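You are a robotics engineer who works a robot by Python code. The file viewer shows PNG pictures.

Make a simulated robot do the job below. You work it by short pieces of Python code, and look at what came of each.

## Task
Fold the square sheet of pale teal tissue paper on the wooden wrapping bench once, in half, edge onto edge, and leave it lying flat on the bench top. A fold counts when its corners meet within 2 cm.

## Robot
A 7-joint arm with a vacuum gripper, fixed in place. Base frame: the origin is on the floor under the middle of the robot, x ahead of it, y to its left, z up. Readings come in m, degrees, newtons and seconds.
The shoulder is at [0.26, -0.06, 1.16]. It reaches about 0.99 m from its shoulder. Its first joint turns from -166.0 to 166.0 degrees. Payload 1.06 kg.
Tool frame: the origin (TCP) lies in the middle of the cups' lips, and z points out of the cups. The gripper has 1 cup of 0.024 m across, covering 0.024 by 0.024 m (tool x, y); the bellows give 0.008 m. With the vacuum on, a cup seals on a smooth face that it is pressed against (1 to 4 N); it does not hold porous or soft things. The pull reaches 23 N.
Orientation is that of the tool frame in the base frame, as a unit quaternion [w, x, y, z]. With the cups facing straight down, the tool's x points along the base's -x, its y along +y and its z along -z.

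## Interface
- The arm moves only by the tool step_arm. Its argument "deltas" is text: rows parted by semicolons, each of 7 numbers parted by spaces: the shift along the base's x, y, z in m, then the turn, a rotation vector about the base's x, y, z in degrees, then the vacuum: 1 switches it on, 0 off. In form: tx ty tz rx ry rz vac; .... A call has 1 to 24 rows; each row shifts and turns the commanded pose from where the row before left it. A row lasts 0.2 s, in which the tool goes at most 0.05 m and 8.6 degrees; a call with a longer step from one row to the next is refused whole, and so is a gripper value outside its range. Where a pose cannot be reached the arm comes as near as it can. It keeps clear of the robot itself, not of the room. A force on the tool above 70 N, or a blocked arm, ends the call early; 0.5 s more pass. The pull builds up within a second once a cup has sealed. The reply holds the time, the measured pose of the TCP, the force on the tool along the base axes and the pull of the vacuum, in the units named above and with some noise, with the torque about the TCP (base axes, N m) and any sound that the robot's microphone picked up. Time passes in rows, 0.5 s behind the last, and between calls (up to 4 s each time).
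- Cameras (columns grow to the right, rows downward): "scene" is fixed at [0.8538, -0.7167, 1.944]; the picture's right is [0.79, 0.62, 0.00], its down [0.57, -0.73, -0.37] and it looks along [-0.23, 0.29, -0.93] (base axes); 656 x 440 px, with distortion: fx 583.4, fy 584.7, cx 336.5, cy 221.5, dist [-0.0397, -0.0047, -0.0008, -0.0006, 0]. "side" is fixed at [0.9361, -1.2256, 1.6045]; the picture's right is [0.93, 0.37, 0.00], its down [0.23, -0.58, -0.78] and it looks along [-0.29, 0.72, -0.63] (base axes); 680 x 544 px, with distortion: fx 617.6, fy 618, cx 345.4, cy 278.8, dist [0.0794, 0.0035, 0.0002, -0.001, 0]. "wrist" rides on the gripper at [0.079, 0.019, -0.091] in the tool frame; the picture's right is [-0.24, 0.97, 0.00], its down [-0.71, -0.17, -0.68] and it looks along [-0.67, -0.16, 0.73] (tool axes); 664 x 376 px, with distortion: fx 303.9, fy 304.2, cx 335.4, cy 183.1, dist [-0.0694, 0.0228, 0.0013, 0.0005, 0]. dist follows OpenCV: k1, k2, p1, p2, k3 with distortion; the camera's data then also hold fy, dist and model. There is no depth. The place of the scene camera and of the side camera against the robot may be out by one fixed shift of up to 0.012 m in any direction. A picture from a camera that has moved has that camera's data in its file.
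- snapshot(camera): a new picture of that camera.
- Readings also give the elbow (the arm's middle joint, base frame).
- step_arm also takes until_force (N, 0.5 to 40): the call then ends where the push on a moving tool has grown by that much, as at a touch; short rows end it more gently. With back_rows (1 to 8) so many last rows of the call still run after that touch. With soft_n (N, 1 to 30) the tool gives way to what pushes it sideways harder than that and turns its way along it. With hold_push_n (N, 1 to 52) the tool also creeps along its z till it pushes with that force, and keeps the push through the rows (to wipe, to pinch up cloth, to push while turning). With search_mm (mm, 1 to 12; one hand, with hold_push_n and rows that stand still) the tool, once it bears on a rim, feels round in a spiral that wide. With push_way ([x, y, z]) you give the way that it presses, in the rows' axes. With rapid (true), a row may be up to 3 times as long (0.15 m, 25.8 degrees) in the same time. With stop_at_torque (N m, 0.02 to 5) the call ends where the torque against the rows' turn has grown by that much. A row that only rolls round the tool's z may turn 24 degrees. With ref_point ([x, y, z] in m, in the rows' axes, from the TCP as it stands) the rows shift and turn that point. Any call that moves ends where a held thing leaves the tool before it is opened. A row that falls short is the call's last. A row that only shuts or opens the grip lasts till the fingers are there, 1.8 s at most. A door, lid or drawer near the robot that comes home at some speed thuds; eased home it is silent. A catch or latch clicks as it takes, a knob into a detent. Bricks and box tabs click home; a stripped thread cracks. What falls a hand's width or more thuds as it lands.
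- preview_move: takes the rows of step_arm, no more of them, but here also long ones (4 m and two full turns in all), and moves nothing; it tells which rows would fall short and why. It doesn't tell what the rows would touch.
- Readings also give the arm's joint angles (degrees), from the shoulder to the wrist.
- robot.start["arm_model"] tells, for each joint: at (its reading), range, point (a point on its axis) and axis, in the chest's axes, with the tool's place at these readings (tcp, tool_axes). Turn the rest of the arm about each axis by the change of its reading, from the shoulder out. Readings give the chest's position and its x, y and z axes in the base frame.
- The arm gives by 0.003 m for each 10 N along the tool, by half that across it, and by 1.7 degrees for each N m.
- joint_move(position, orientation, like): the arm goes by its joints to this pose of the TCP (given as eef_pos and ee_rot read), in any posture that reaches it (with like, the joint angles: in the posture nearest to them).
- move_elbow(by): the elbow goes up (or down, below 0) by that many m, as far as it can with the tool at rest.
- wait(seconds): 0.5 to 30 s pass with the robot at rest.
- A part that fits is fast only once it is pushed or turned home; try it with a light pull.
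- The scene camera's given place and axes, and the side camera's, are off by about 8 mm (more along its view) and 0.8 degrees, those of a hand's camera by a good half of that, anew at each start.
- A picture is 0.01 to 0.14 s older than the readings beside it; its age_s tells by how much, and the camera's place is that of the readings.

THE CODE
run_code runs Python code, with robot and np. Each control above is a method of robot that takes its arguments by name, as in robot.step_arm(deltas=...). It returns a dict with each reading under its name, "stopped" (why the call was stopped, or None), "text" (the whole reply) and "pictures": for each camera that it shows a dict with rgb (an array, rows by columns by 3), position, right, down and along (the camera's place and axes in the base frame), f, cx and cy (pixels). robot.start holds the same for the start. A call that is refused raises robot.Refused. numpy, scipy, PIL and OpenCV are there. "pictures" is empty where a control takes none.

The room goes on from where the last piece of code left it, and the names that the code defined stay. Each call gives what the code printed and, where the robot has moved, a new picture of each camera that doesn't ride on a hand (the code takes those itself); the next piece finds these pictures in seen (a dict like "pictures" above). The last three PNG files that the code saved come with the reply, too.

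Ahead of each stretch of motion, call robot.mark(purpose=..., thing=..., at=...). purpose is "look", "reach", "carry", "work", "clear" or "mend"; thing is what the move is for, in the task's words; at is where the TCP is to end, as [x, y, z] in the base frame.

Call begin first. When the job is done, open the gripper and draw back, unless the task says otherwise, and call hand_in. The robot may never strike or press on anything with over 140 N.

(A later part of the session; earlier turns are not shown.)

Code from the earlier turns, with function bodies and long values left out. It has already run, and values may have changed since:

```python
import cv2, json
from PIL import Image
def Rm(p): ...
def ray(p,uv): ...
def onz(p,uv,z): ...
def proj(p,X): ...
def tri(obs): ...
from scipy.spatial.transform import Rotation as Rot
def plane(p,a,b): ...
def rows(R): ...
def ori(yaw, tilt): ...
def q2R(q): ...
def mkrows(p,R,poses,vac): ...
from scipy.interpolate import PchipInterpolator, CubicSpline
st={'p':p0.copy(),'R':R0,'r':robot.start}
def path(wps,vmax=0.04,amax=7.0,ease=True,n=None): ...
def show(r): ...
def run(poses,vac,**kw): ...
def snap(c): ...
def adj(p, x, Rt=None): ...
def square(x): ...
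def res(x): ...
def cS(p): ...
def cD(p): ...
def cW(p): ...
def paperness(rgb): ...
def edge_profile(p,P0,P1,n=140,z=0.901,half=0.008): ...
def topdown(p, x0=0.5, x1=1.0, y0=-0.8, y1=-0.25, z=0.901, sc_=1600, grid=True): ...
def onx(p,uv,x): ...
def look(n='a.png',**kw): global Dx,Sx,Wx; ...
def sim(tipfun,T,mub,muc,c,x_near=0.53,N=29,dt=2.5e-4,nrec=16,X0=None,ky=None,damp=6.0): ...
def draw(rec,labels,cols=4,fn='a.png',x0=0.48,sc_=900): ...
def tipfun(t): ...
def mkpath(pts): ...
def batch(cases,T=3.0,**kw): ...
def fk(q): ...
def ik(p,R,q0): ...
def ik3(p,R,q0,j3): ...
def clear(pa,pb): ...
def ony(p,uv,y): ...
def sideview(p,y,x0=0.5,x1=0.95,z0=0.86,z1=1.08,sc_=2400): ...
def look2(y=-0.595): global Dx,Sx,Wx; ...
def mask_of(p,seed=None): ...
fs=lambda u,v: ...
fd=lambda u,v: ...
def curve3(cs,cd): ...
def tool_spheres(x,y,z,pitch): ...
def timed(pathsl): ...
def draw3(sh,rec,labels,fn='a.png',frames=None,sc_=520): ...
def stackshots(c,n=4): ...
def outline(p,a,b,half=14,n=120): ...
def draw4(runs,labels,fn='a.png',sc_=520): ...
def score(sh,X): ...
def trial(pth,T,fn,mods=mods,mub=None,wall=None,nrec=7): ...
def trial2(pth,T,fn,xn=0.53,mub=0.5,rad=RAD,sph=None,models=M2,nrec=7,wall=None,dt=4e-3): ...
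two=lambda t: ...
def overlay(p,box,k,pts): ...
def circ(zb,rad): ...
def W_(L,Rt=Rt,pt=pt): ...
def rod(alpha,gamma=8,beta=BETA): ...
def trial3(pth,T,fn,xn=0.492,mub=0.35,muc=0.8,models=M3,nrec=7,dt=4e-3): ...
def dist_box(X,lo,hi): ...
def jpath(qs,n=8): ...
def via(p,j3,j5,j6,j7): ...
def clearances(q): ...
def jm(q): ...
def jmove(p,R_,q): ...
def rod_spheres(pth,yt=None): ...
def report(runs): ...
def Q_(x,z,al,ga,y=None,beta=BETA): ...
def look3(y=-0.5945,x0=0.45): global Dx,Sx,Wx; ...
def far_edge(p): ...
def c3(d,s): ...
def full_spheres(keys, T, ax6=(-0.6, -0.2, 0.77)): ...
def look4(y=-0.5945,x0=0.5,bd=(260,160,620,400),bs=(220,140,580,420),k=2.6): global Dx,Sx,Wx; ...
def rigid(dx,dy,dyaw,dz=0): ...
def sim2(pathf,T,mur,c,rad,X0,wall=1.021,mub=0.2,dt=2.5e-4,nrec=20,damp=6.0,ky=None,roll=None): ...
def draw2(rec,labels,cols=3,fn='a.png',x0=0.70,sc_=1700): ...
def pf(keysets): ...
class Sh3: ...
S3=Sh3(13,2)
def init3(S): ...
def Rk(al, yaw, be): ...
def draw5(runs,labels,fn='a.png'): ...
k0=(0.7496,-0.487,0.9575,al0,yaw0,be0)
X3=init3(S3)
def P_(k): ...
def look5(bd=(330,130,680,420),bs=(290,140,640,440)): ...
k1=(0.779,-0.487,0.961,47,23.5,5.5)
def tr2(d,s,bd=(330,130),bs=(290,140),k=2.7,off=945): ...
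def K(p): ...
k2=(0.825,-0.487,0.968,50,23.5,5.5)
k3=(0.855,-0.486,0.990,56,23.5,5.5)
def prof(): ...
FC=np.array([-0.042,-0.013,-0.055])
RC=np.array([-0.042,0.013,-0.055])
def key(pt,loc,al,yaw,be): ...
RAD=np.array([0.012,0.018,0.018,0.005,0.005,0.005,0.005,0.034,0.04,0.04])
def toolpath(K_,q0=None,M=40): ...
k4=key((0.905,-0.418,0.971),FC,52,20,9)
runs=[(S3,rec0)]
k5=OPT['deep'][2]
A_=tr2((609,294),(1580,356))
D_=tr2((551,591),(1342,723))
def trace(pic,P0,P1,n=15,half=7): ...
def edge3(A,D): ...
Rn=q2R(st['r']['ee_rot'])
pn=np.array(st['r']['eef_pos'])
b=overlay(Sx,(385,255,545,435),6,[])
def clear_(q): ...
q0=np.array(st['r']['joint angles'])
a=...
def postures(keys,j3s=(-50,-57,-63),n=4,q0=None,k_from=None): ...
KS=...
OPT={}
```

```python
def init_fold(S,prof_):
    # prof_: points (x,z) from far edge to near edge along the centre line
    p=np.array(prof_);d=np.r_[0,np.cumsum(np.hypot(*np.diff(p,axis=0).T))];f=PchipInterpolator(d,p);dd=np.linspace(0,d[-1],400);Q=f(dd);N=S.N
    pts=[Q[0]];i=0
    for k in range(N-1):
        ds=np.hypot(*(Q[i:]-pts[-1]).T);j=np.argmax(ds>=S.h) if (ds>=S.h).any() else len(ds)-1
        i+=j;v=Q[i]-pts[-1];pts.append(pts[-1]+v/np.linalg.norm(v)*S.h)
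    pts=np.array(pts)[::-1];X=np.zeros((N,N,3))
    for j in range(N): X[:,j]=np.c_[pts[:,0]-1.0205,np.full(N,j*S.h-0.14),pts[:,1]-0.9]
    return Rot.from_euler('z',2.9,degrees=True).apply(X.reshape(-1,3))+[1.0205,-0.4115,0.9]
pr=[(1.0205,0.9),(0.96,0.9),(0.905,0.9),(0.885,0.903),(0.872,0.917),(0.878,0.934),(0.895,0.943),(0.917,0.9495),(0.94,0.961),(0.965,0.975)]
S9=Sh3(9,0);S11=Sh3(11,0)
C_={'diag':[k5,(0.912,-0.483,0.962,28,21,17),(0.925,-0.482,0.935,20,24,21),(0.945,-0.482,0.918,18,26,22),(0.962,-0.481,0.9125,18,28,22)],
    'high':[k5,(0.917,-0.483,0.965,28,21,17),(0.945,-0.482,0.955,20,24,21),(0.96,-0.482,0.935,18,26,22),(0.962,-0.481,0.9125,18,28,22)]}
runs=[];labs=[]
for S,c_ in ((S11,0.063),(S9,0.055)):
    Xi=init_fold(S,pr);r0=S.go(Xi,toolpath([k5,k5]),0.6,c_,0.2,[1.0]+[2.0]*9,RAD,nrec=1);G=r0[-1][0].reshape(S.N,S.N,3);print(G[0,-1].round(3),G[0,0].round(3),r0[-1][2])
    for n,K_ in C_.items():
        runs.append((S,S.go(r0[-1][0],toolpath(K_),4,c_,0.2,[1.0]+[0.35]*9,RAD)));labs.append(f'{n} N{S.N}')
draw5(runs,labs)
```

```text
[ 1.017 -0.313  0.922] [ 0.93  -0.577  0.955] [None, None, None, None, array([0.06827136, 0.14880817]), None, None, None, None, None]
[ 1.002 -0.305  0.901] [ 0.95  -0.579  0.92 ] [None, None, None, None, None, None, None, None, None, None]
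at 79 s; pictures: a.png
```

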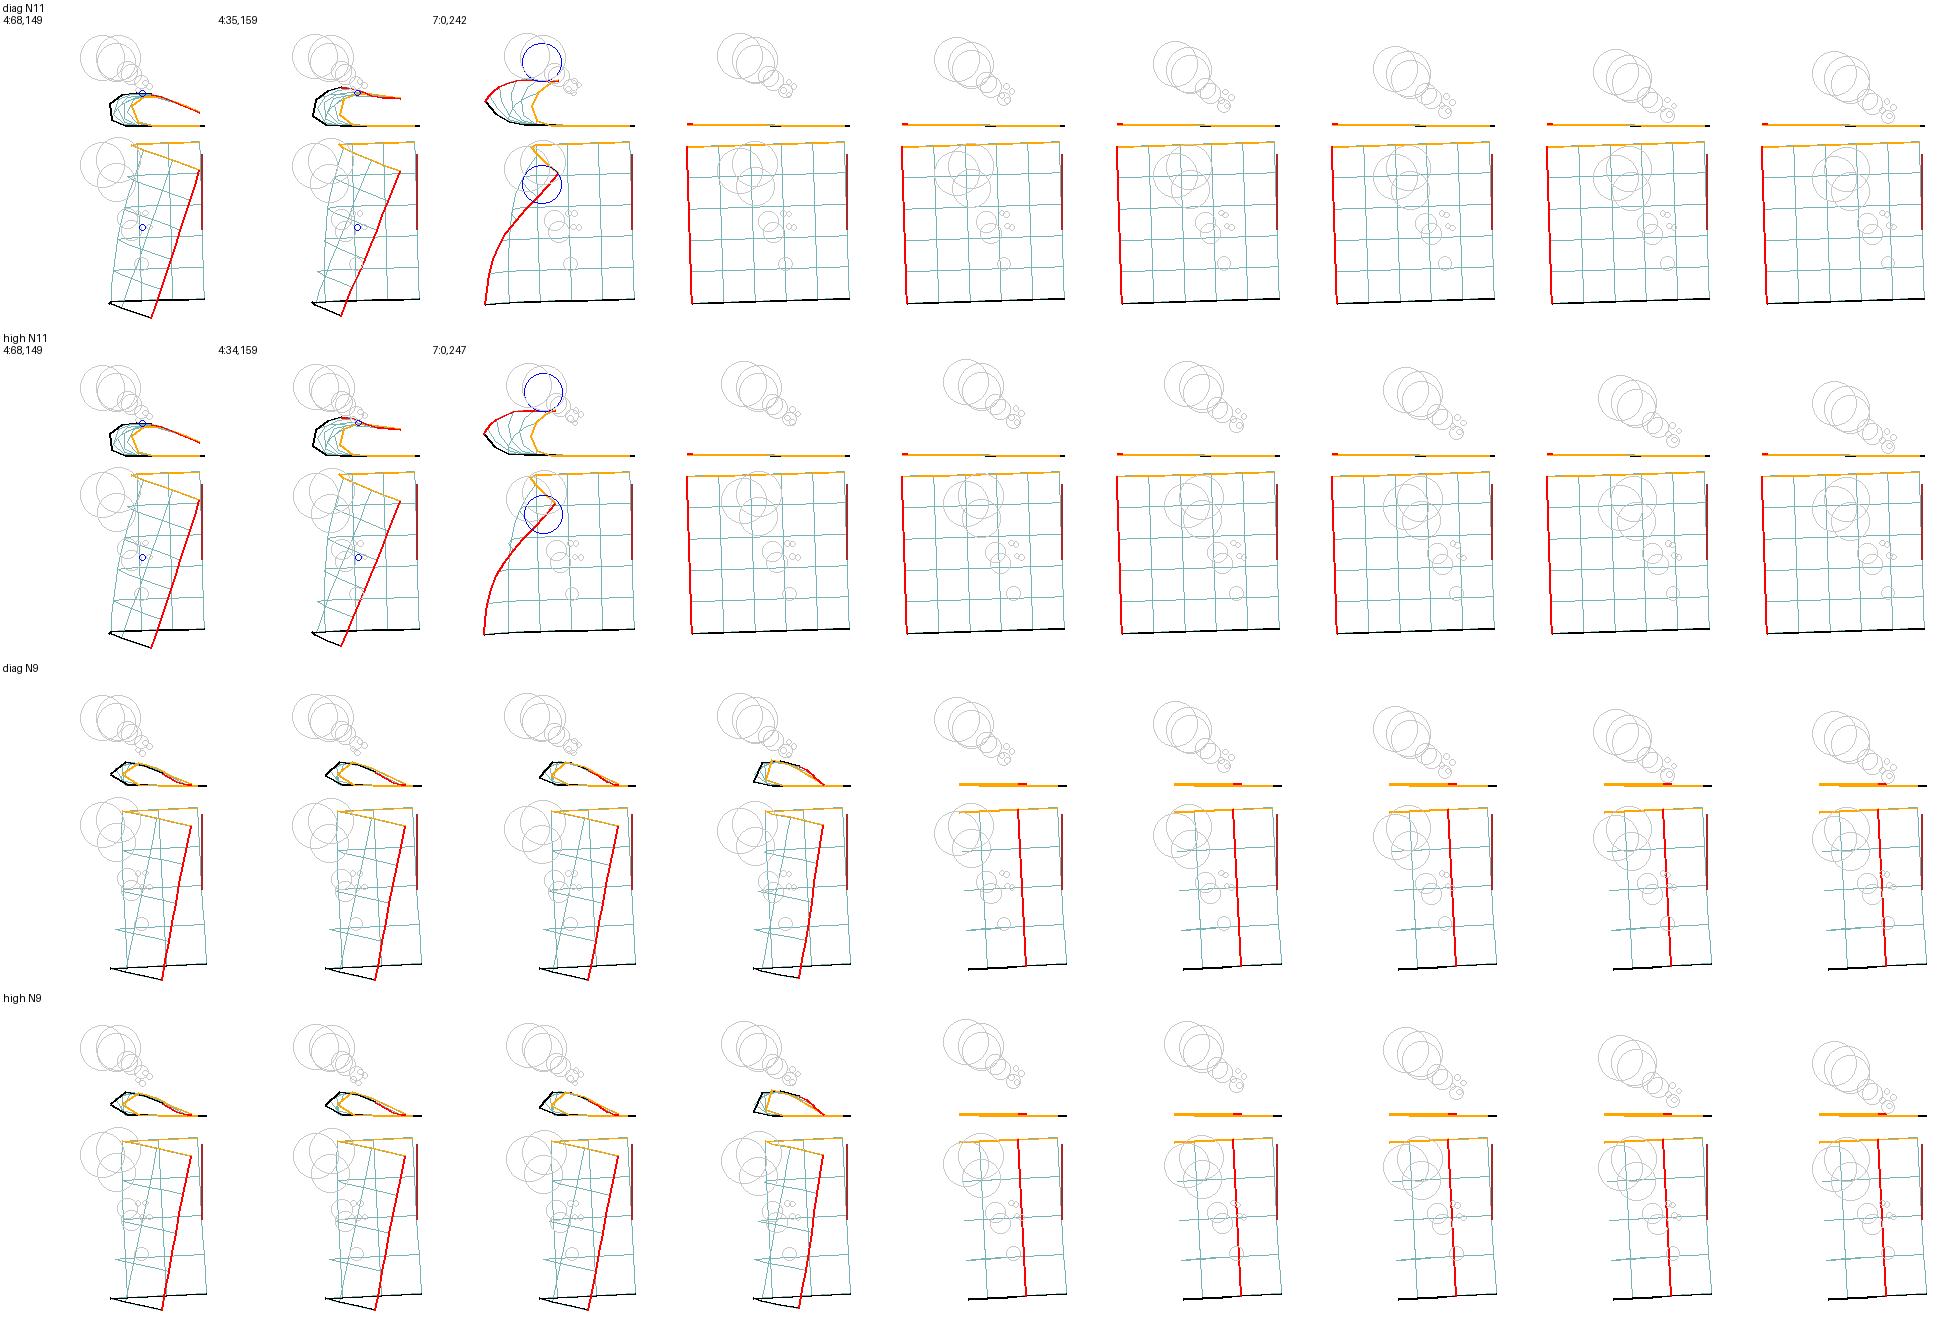

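```python
k6=(0.911,-0.483,0.961,28,21,17);k7=(0.921,-0.482,0.940,20,24,21)
robot.mark(purpose='work',thing='sheet of tissue paper',at=[float(v) for v in k7[:3]])
ps=path([P_(k6),P_(k7)],vmax=0.008,amax=4.5);print(len(ps))
print(robot.preview_move(deltas=rows(mkrows(st['p'],st['R'],ps,0)))['text'])
run(ps,0);look5();prof();print(clear_(np.array(st['r']['joint angles'])))
```

```text
9
every row is in reach
time: 80.9 | eef_pos: [0.9197, -0.4814, 0.9399] | ee_rot: [0.017, -0.307, 0.763, -0.568] | contact_force: [0.4, -0.3, 0.1] | torque: [0.03, 0.01, -0.03] | pull: 0.1 | joint angles: [1.8, 70.9, -40.7, 89.4, -127.3, 25.0, 76.5] | elbow: [0.6561, -0.1006, 1.2666] | joints allow a turn about the tool's z of: [170.0, -300.0] | chest position: [0.261, -0.0007, 1.1601] | chest axes: [[1.0, 0.0, -0.0013], [0.0, 1.0, 0.0006], [0.0013, -0.0006, 1.0]]
wrist [ 0.846 -0.311  1.012] fe [ 0.785 -0.341  1.019] j5pt [ 0.725 -0.176  1.197] [-0.89 -0.44  0.11]
wc [ 0.846 -0.311  1.012] e [-0.89 -0.44  0.11] hous 0.967 fore 0.977 cam [ 0.799 -0.429  0.988] box 0.937
at 81 s; pictures: scene, side, a.png, c.png, b.png
```

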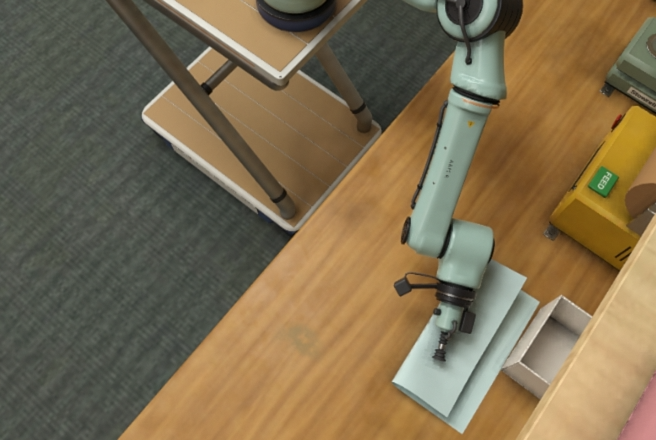

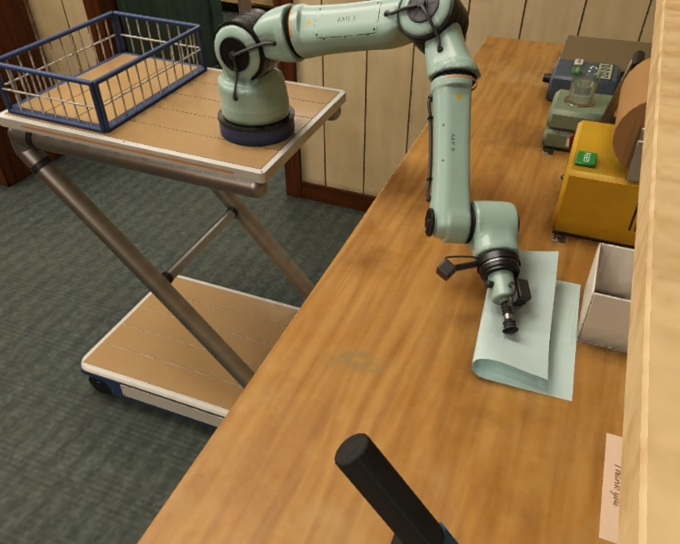

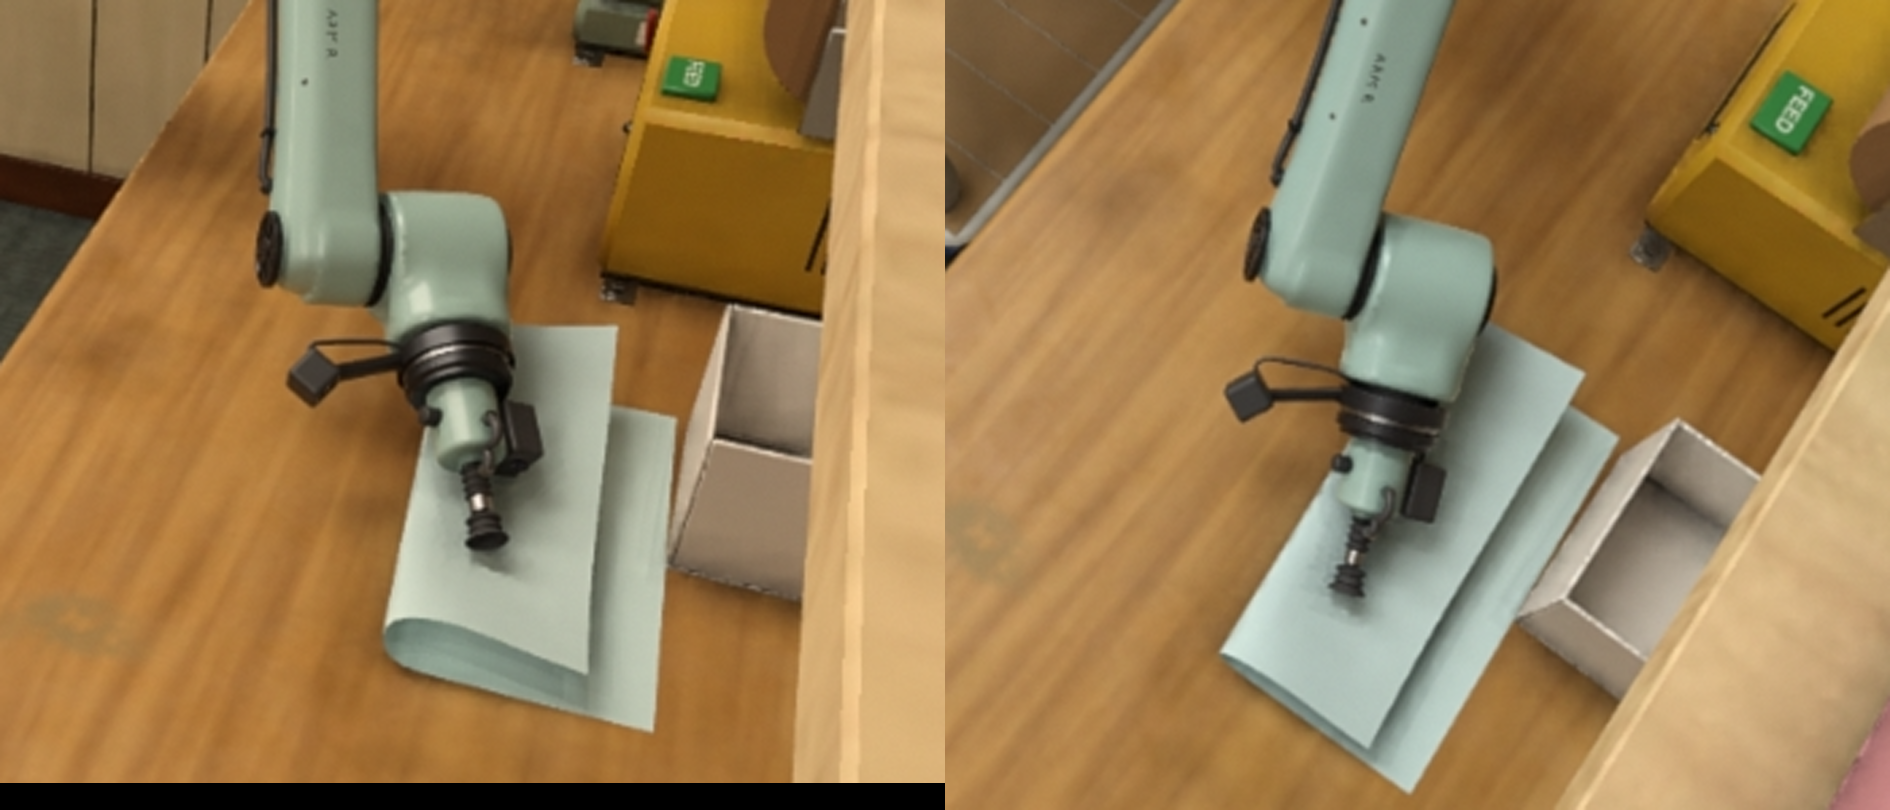

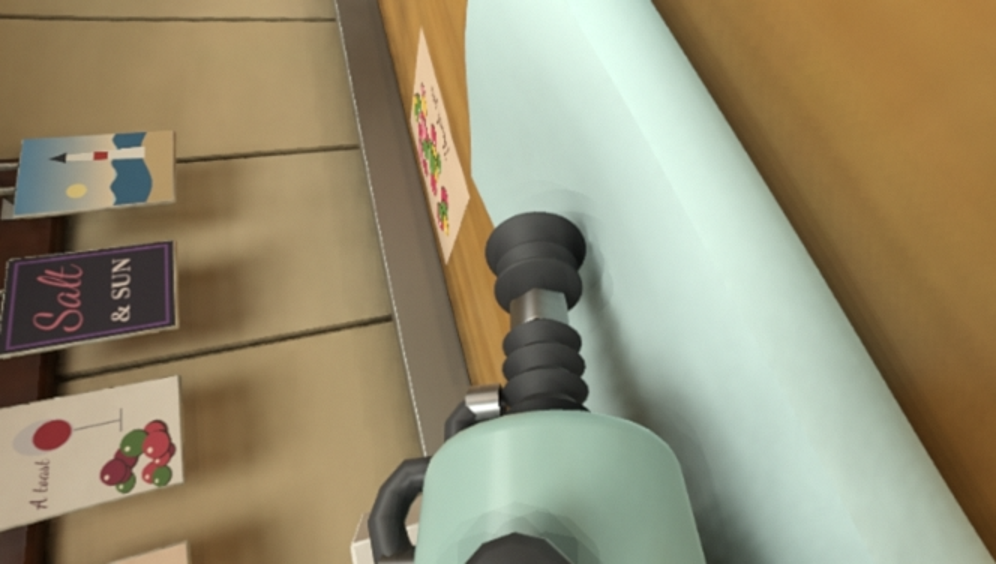

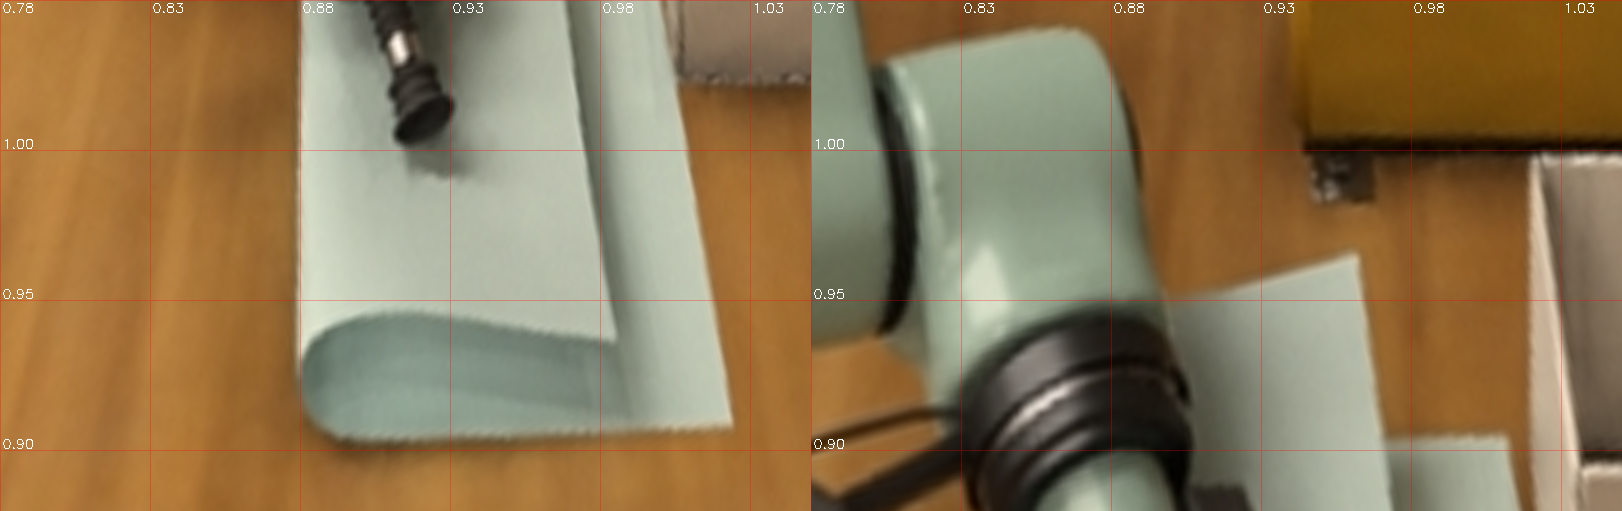

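```python
print('A',tr2((618,326),(1585,373)),'D',tr2((588,674),(1369,748)))
k8=(0.943,-0.481,0.926,20,25,22);k9=(0.960,-0.480,0.916,20,26,23)
robot.mark(purpose='work',thing='sheet of tissue paper',at=[float(v) for v in k9[:3]])
ps=path([P_(k8),P_(k9)],vmax=0.007,amax=4.5);print(len(ps))
print(robot.preview_move(deltas=rows(mkrows(st['p'],st['R'],ps,0)))['text'])
run(ps,0);look5();prof();print(clear_(np.array(st['r']['joint angles'])))
```

```text
A (array([ 0.96201395, -0.27596105,  0.96356261]), [array([-0.1, -0. ]), array([0., 0.])]) D (array([ 0.98616917, -0.54856233,  0.92560344]), [array([-0.1, -0. ]), array([0.1, 0.1])])
9
every row is in reach
time: 83.5 | eef_pos: [0.9605, -0.479, 0.9167] | ee_rot: [0.03, -0.325, 0.767, -0.552] | contact_force: [0.3, -0.7, -0.6] | torque: [-0.01, 0.0, 0.0] | pull: 0.1 | joint angles: [2.4, 76.0, -41.7, 80.4, -122.5, 19.7, 73.0] | elbow: [0.6676, -0.102, 1.2323] | joints allow a turn about the tool's z of: [170.0, -300.0] | chest position: [0.2611, -0.0007, 1.1601] | chest axes: [[1.0, 0.0001, -0.0014], [-0.0001, 1.0, 0.0006], [0.0014, -0.0006, 1.0]]
wrist [ 0.879 -0.315  0.996] fe [ 0.819 -0.346  0.999] j5pt [ 0.741 -0.179  1.167] [-0.89 -0.46  0.04]
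wc [ 0.879 -0.315  0.996] e [-0.89 -0.46  0.04] hous 0.954 fore 0.958 cam [ 0.838 -0.433  0.969] box 0.917
at 84 s; pictures: scene, side, a.png, c.png, b.png
```

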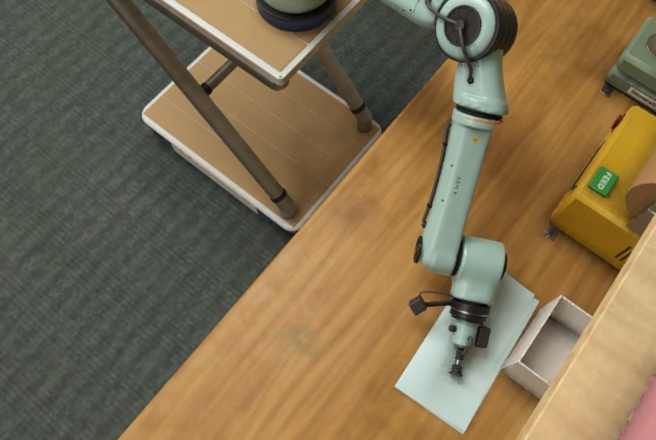

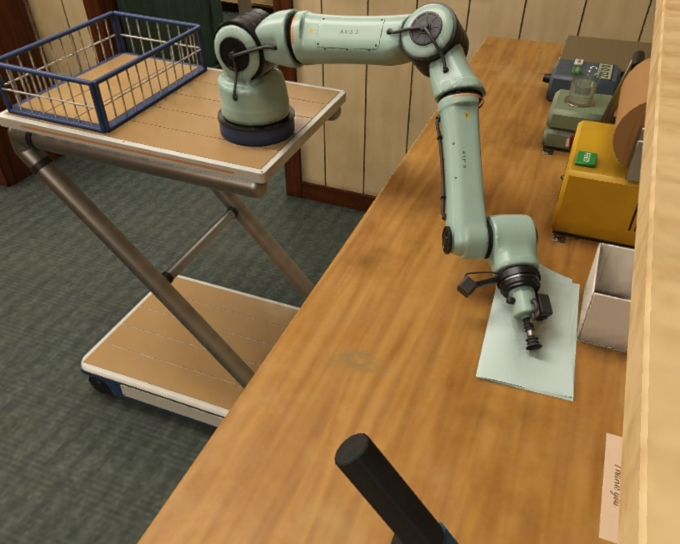

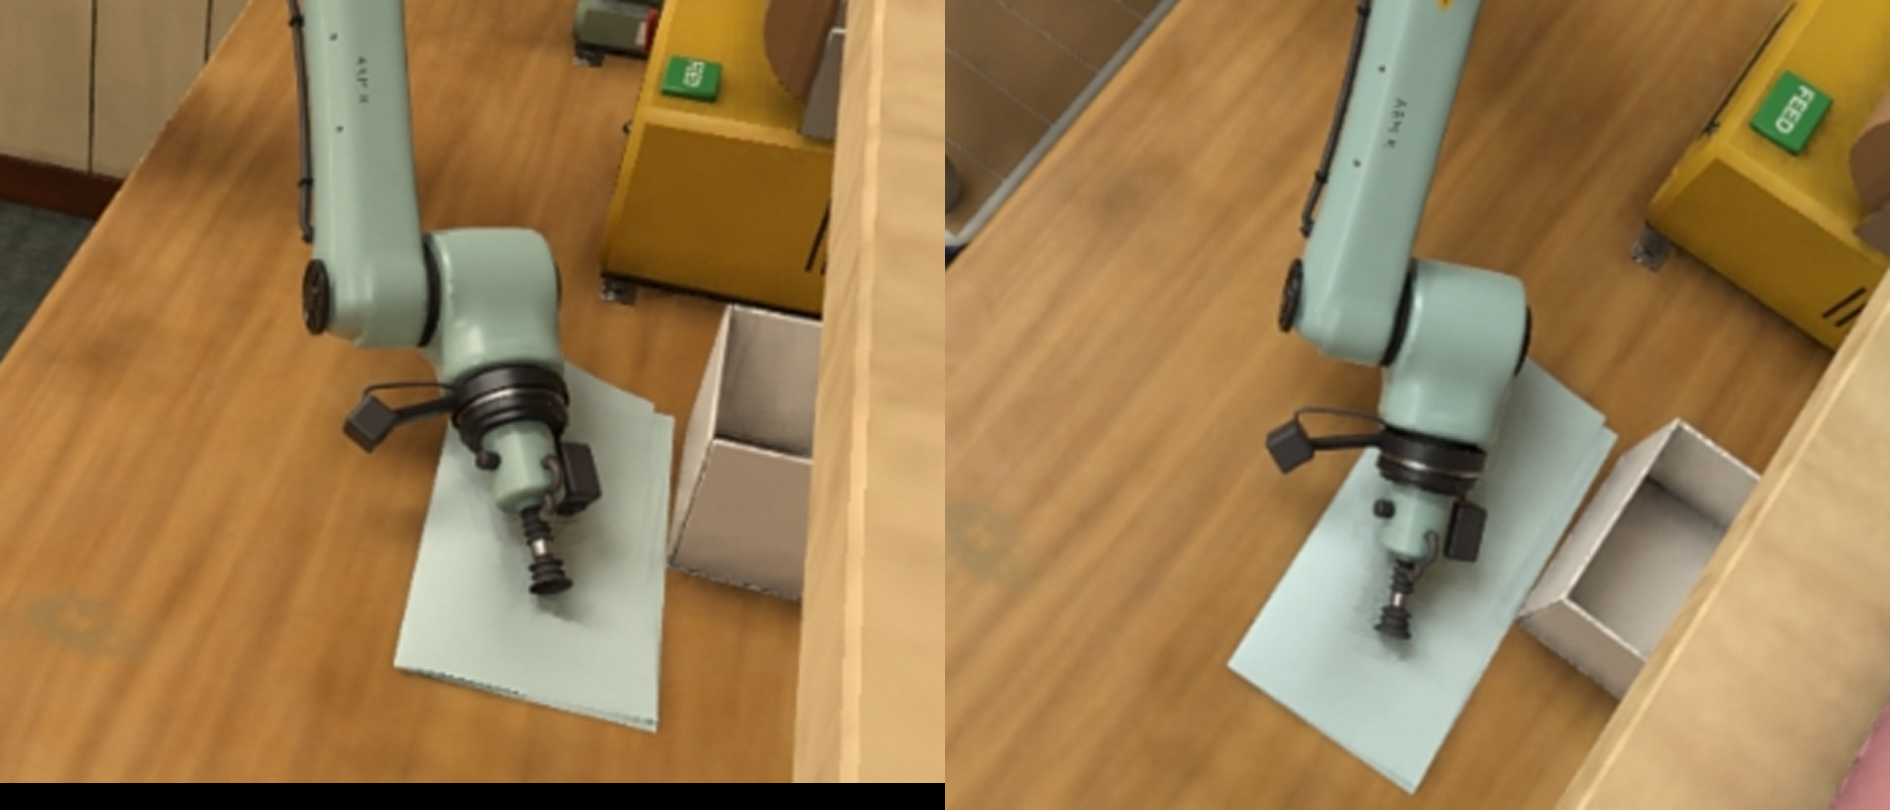

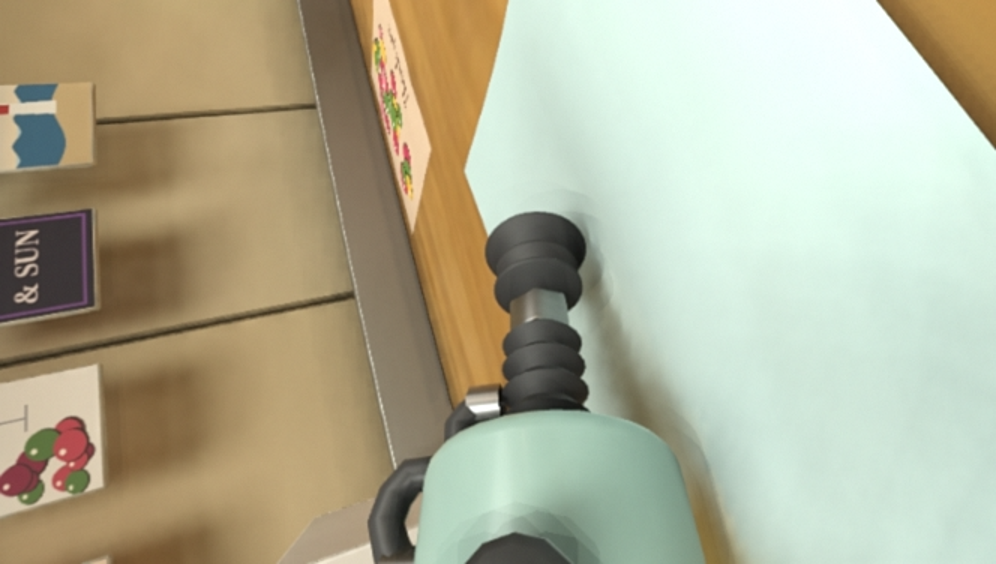

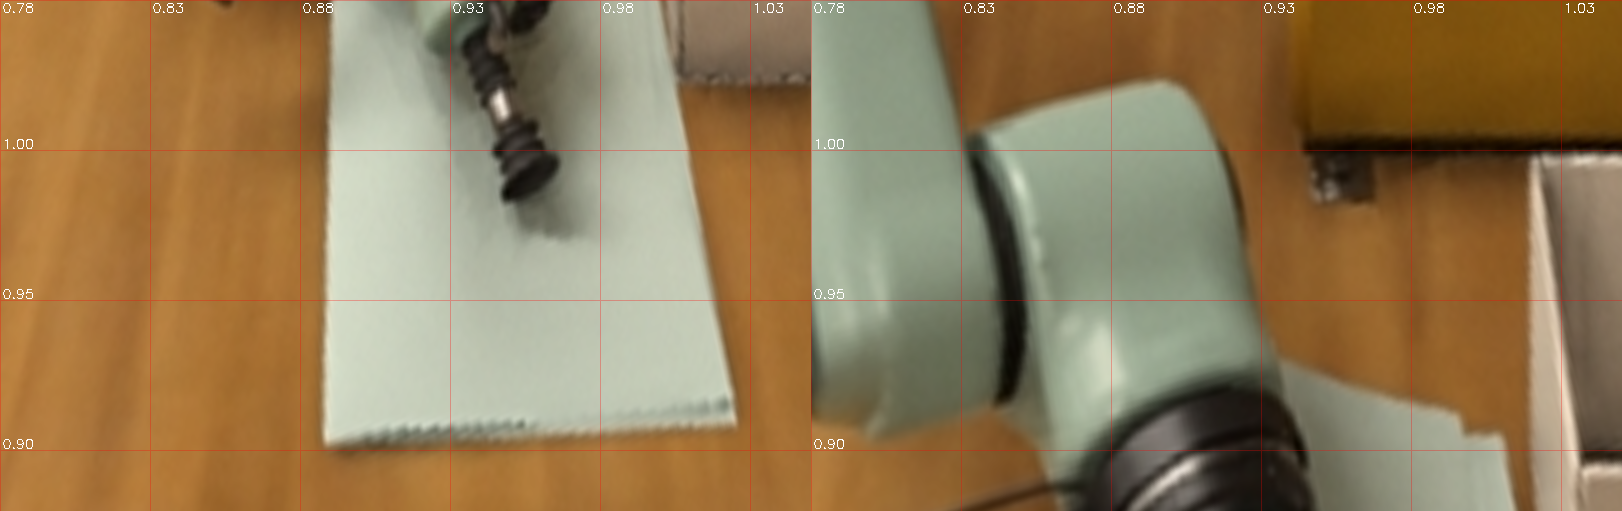

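```python
print('A',tr2((654,403),(1606,417)),'B',tr2((674,416),(1618,436)),'D',tr2((657,720),(1414,783)),'C',tr2((657,732),(1412,794)),'foldR',tr2((393,665),(1227,665)))
def avg(cam,cal,n=6):
    ps_=[snap(cam) for _ in range(n)];p=cal(ps_[-1]);p['rgb']=np.mean([x['rgb'] for x in ps_],0).astype(np.uint8);return p
Dx=avg('side',cD);Sx=avg('scene',cS)
a=overlay(Dx,(460,240,600,410),6,[]);b=overlay(Sx,(385,265,545,435),6,[]);Image.fromarray(np.hstack([a,b])).save('a.png')
Image.fromarray(np.hstack([topdown(Sx,x0=0.82,x1=1.06,y0=-0.6,y1=-0.23,sc_=2500),topdown(Dx,x0=0.82,x1=1.06,y0=-0.6,y1=-0.23,sc_=2500)])).save('b.png')
```

```text
A (array([ 0.99635307, -0.26671773,  0.90348486]), [array([-0.2, -0. ]), array([0.2, 0.1])]) B (array([ 1.01014823, -0.27170536,  0.90037711]), [array([-0.1, -0. ]), array([0.1, 0.1])]) D (array([ 1.02474991, -0.54458624,  0.90187207]), [array([-1. , -0.1]), array([0.7, 0.5])]) C (array([ 1.02684992, -0.55048073,  0.89932594]), [array([-0.3, -0. ]), array([0.2, 0.1])]) foldR (array([ 0.88757114, -0.55883929,  0.90166967]), [array([0.1, 0. ]), array([-0.1, -0.1])])
at 84 s; pictures: a.png, b.png
```

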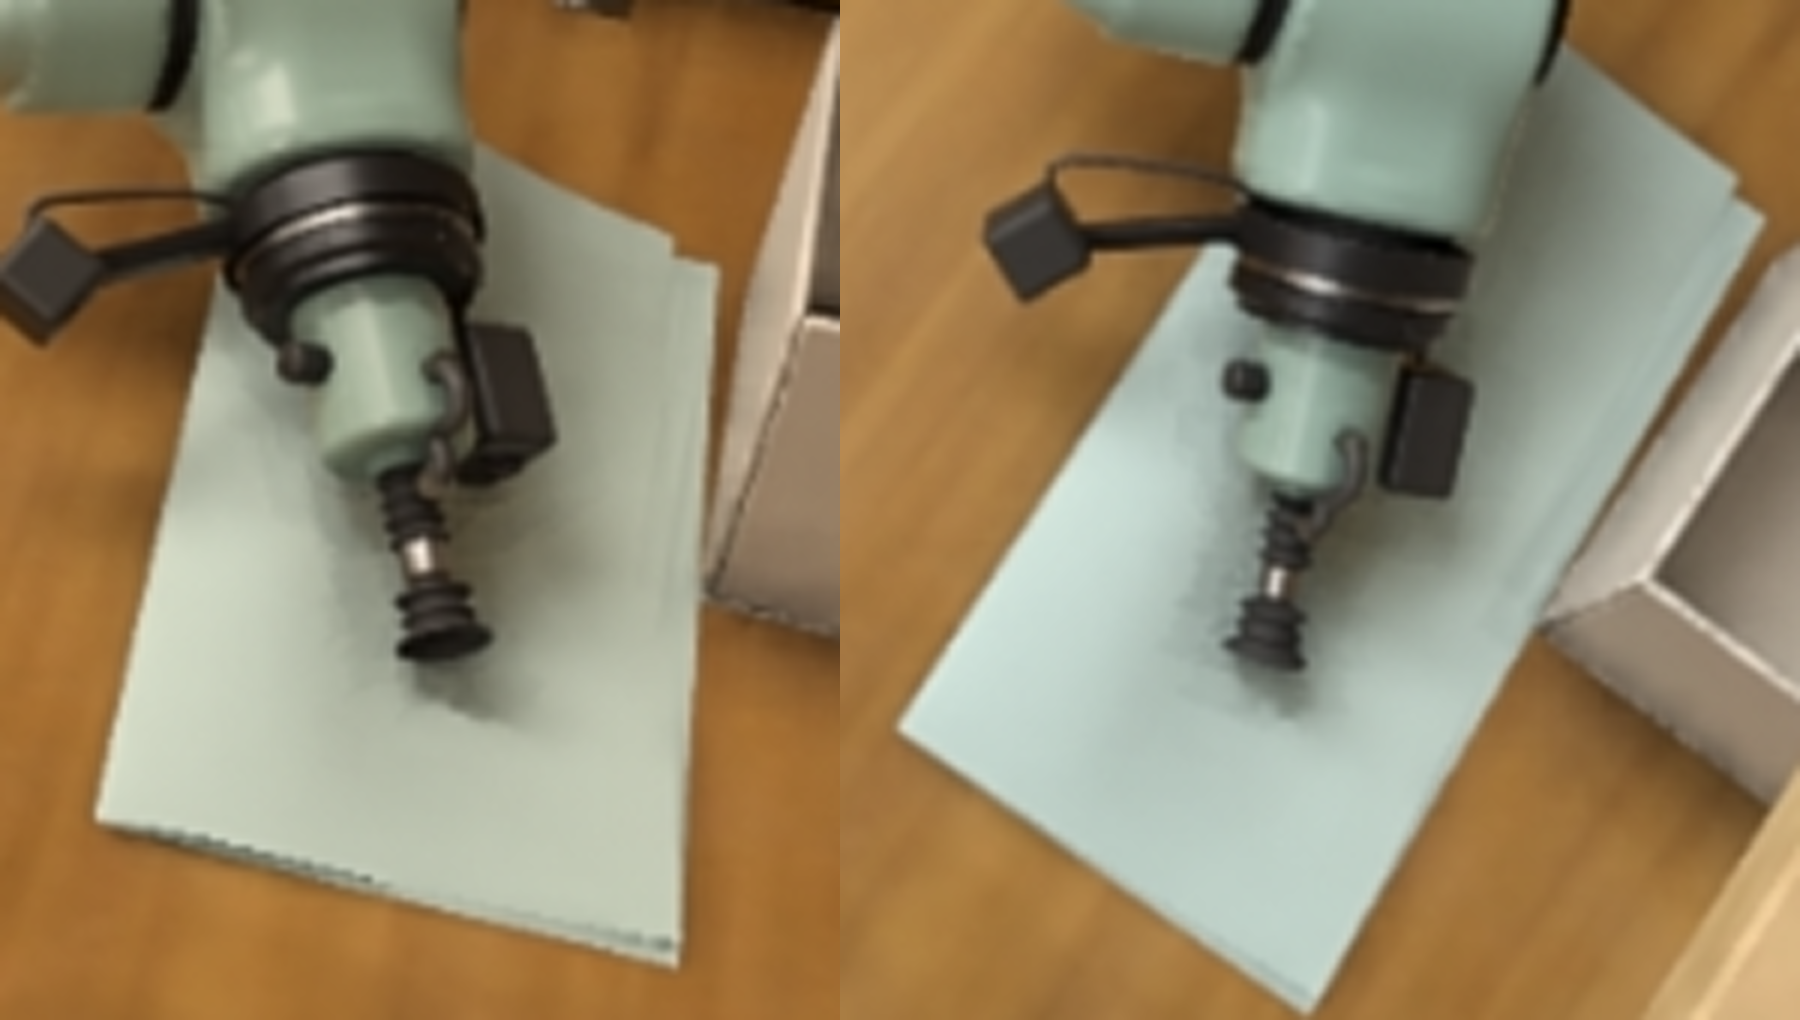

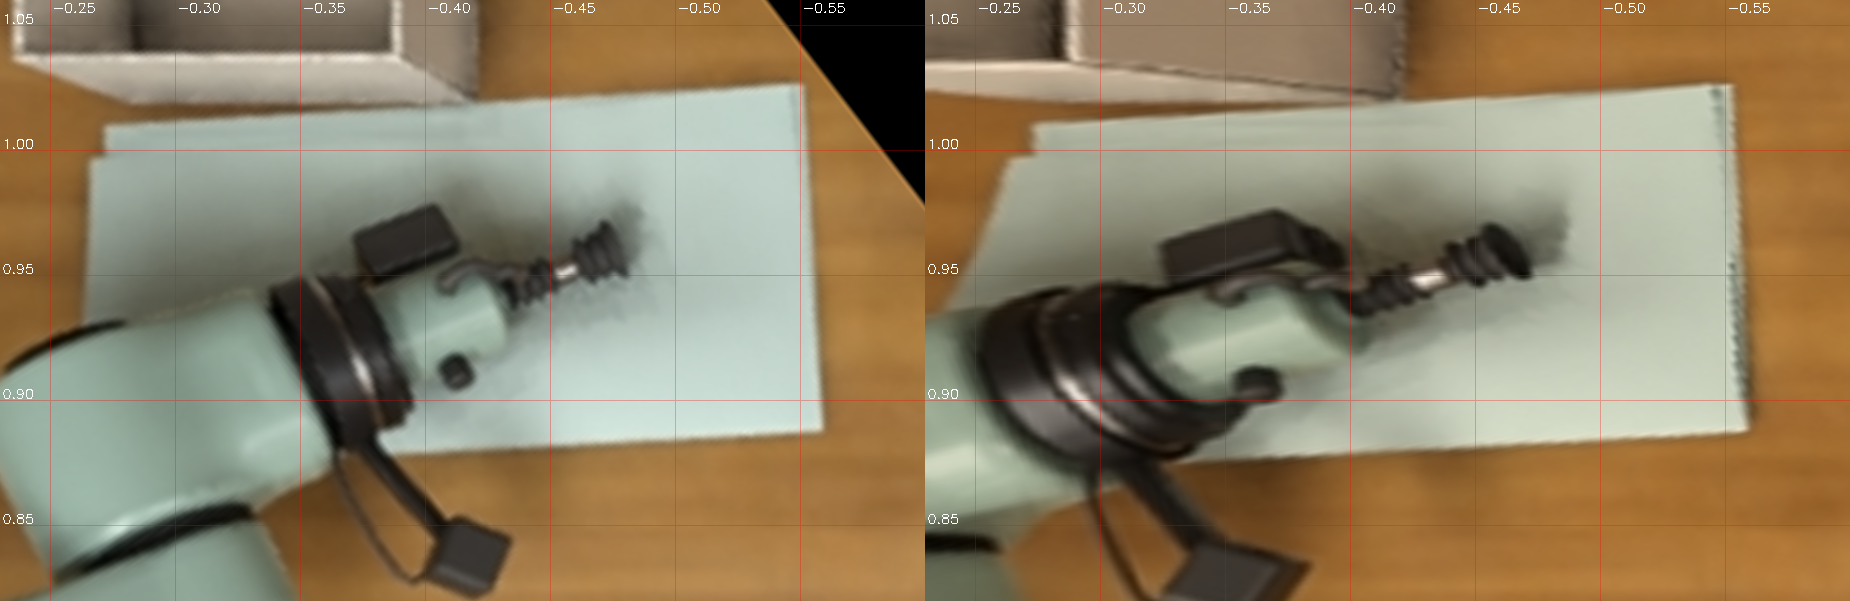

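```python
k10=(0.960,-0.480,0.931,20,26,24)
robot.mark(purpose='reach',thing='rounded left end of the fold in the tissue paper',at=[float(v) for v in k10[:3]])
ps=path([P_(k10)],vmax=0.004,amax=4.5);print(len(ps))
run(ps,0)
def look6(n=4):
    global Dx,Sx,Wx
    Dx=avg('side',cD,n);Sx=avg('scene',cS,n);Wx=cW(snap('wrist'))
    a=overlay(Dx,(450,230,600,410),6,[]);b=overlay(Sx,(385,255,545,435),6,[]);Image.fromarray(np.hstack([a,b])).save('a.png')
    Image.fromarray(np.hstack([topdown(Sx,x0=0.80,x1=1.06,y0=-0.6,y1=-0.23,sc_=2500),topdown(Dx,x0=0.80,x1=1.06,y0=-0.6,y1=-0.23,sc_=2500)])).save('b.png')
    Image.fromarray(Wx['rgb']).resize((996,564),Image.BICUBIC).save('c.png');print(clear_(np.array(st['r']['joint angles'])))
def tr6(d,s): return tr2(d,s,bd=(450,230),bs=(385,255),k=6,off=900)
look6()
```

```text
6
time: 85.0 | eef_pos: [0.9598, -0.4792, 0.9306] | ee_rot: [0.028, -0.329, 0.771, -0.544] | contact_force: [-0.7, 1.0, -0.1] | torque: [0.02, 0.0, -0.01] | pull: 0.1 | joint angles: [2.4, 74.2, -41.8, 81.2, -122.5, 18.0, 71.5] | elbow: [0.6633, -0.1024, 1.2415] | joints allow a turn about the tool's z of: [170.0, -300.0] | chest position: [0.261, -0.0007, 1.1601] | chest axes: [[1.0, 0.0, -0.0013], [0.0, 1.0, 0.0006], [0.0013, -0.0006, 1.0]]
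wc [ 0.88  -0.317  1.014] e [-0.89 -0.45  0.02] hous 0.972 fore 0.975 cam [ 0.838 -0.435  0.985] box 0.931
at 85 s; pictures: scene, side, a.png, b.png, c.png
```

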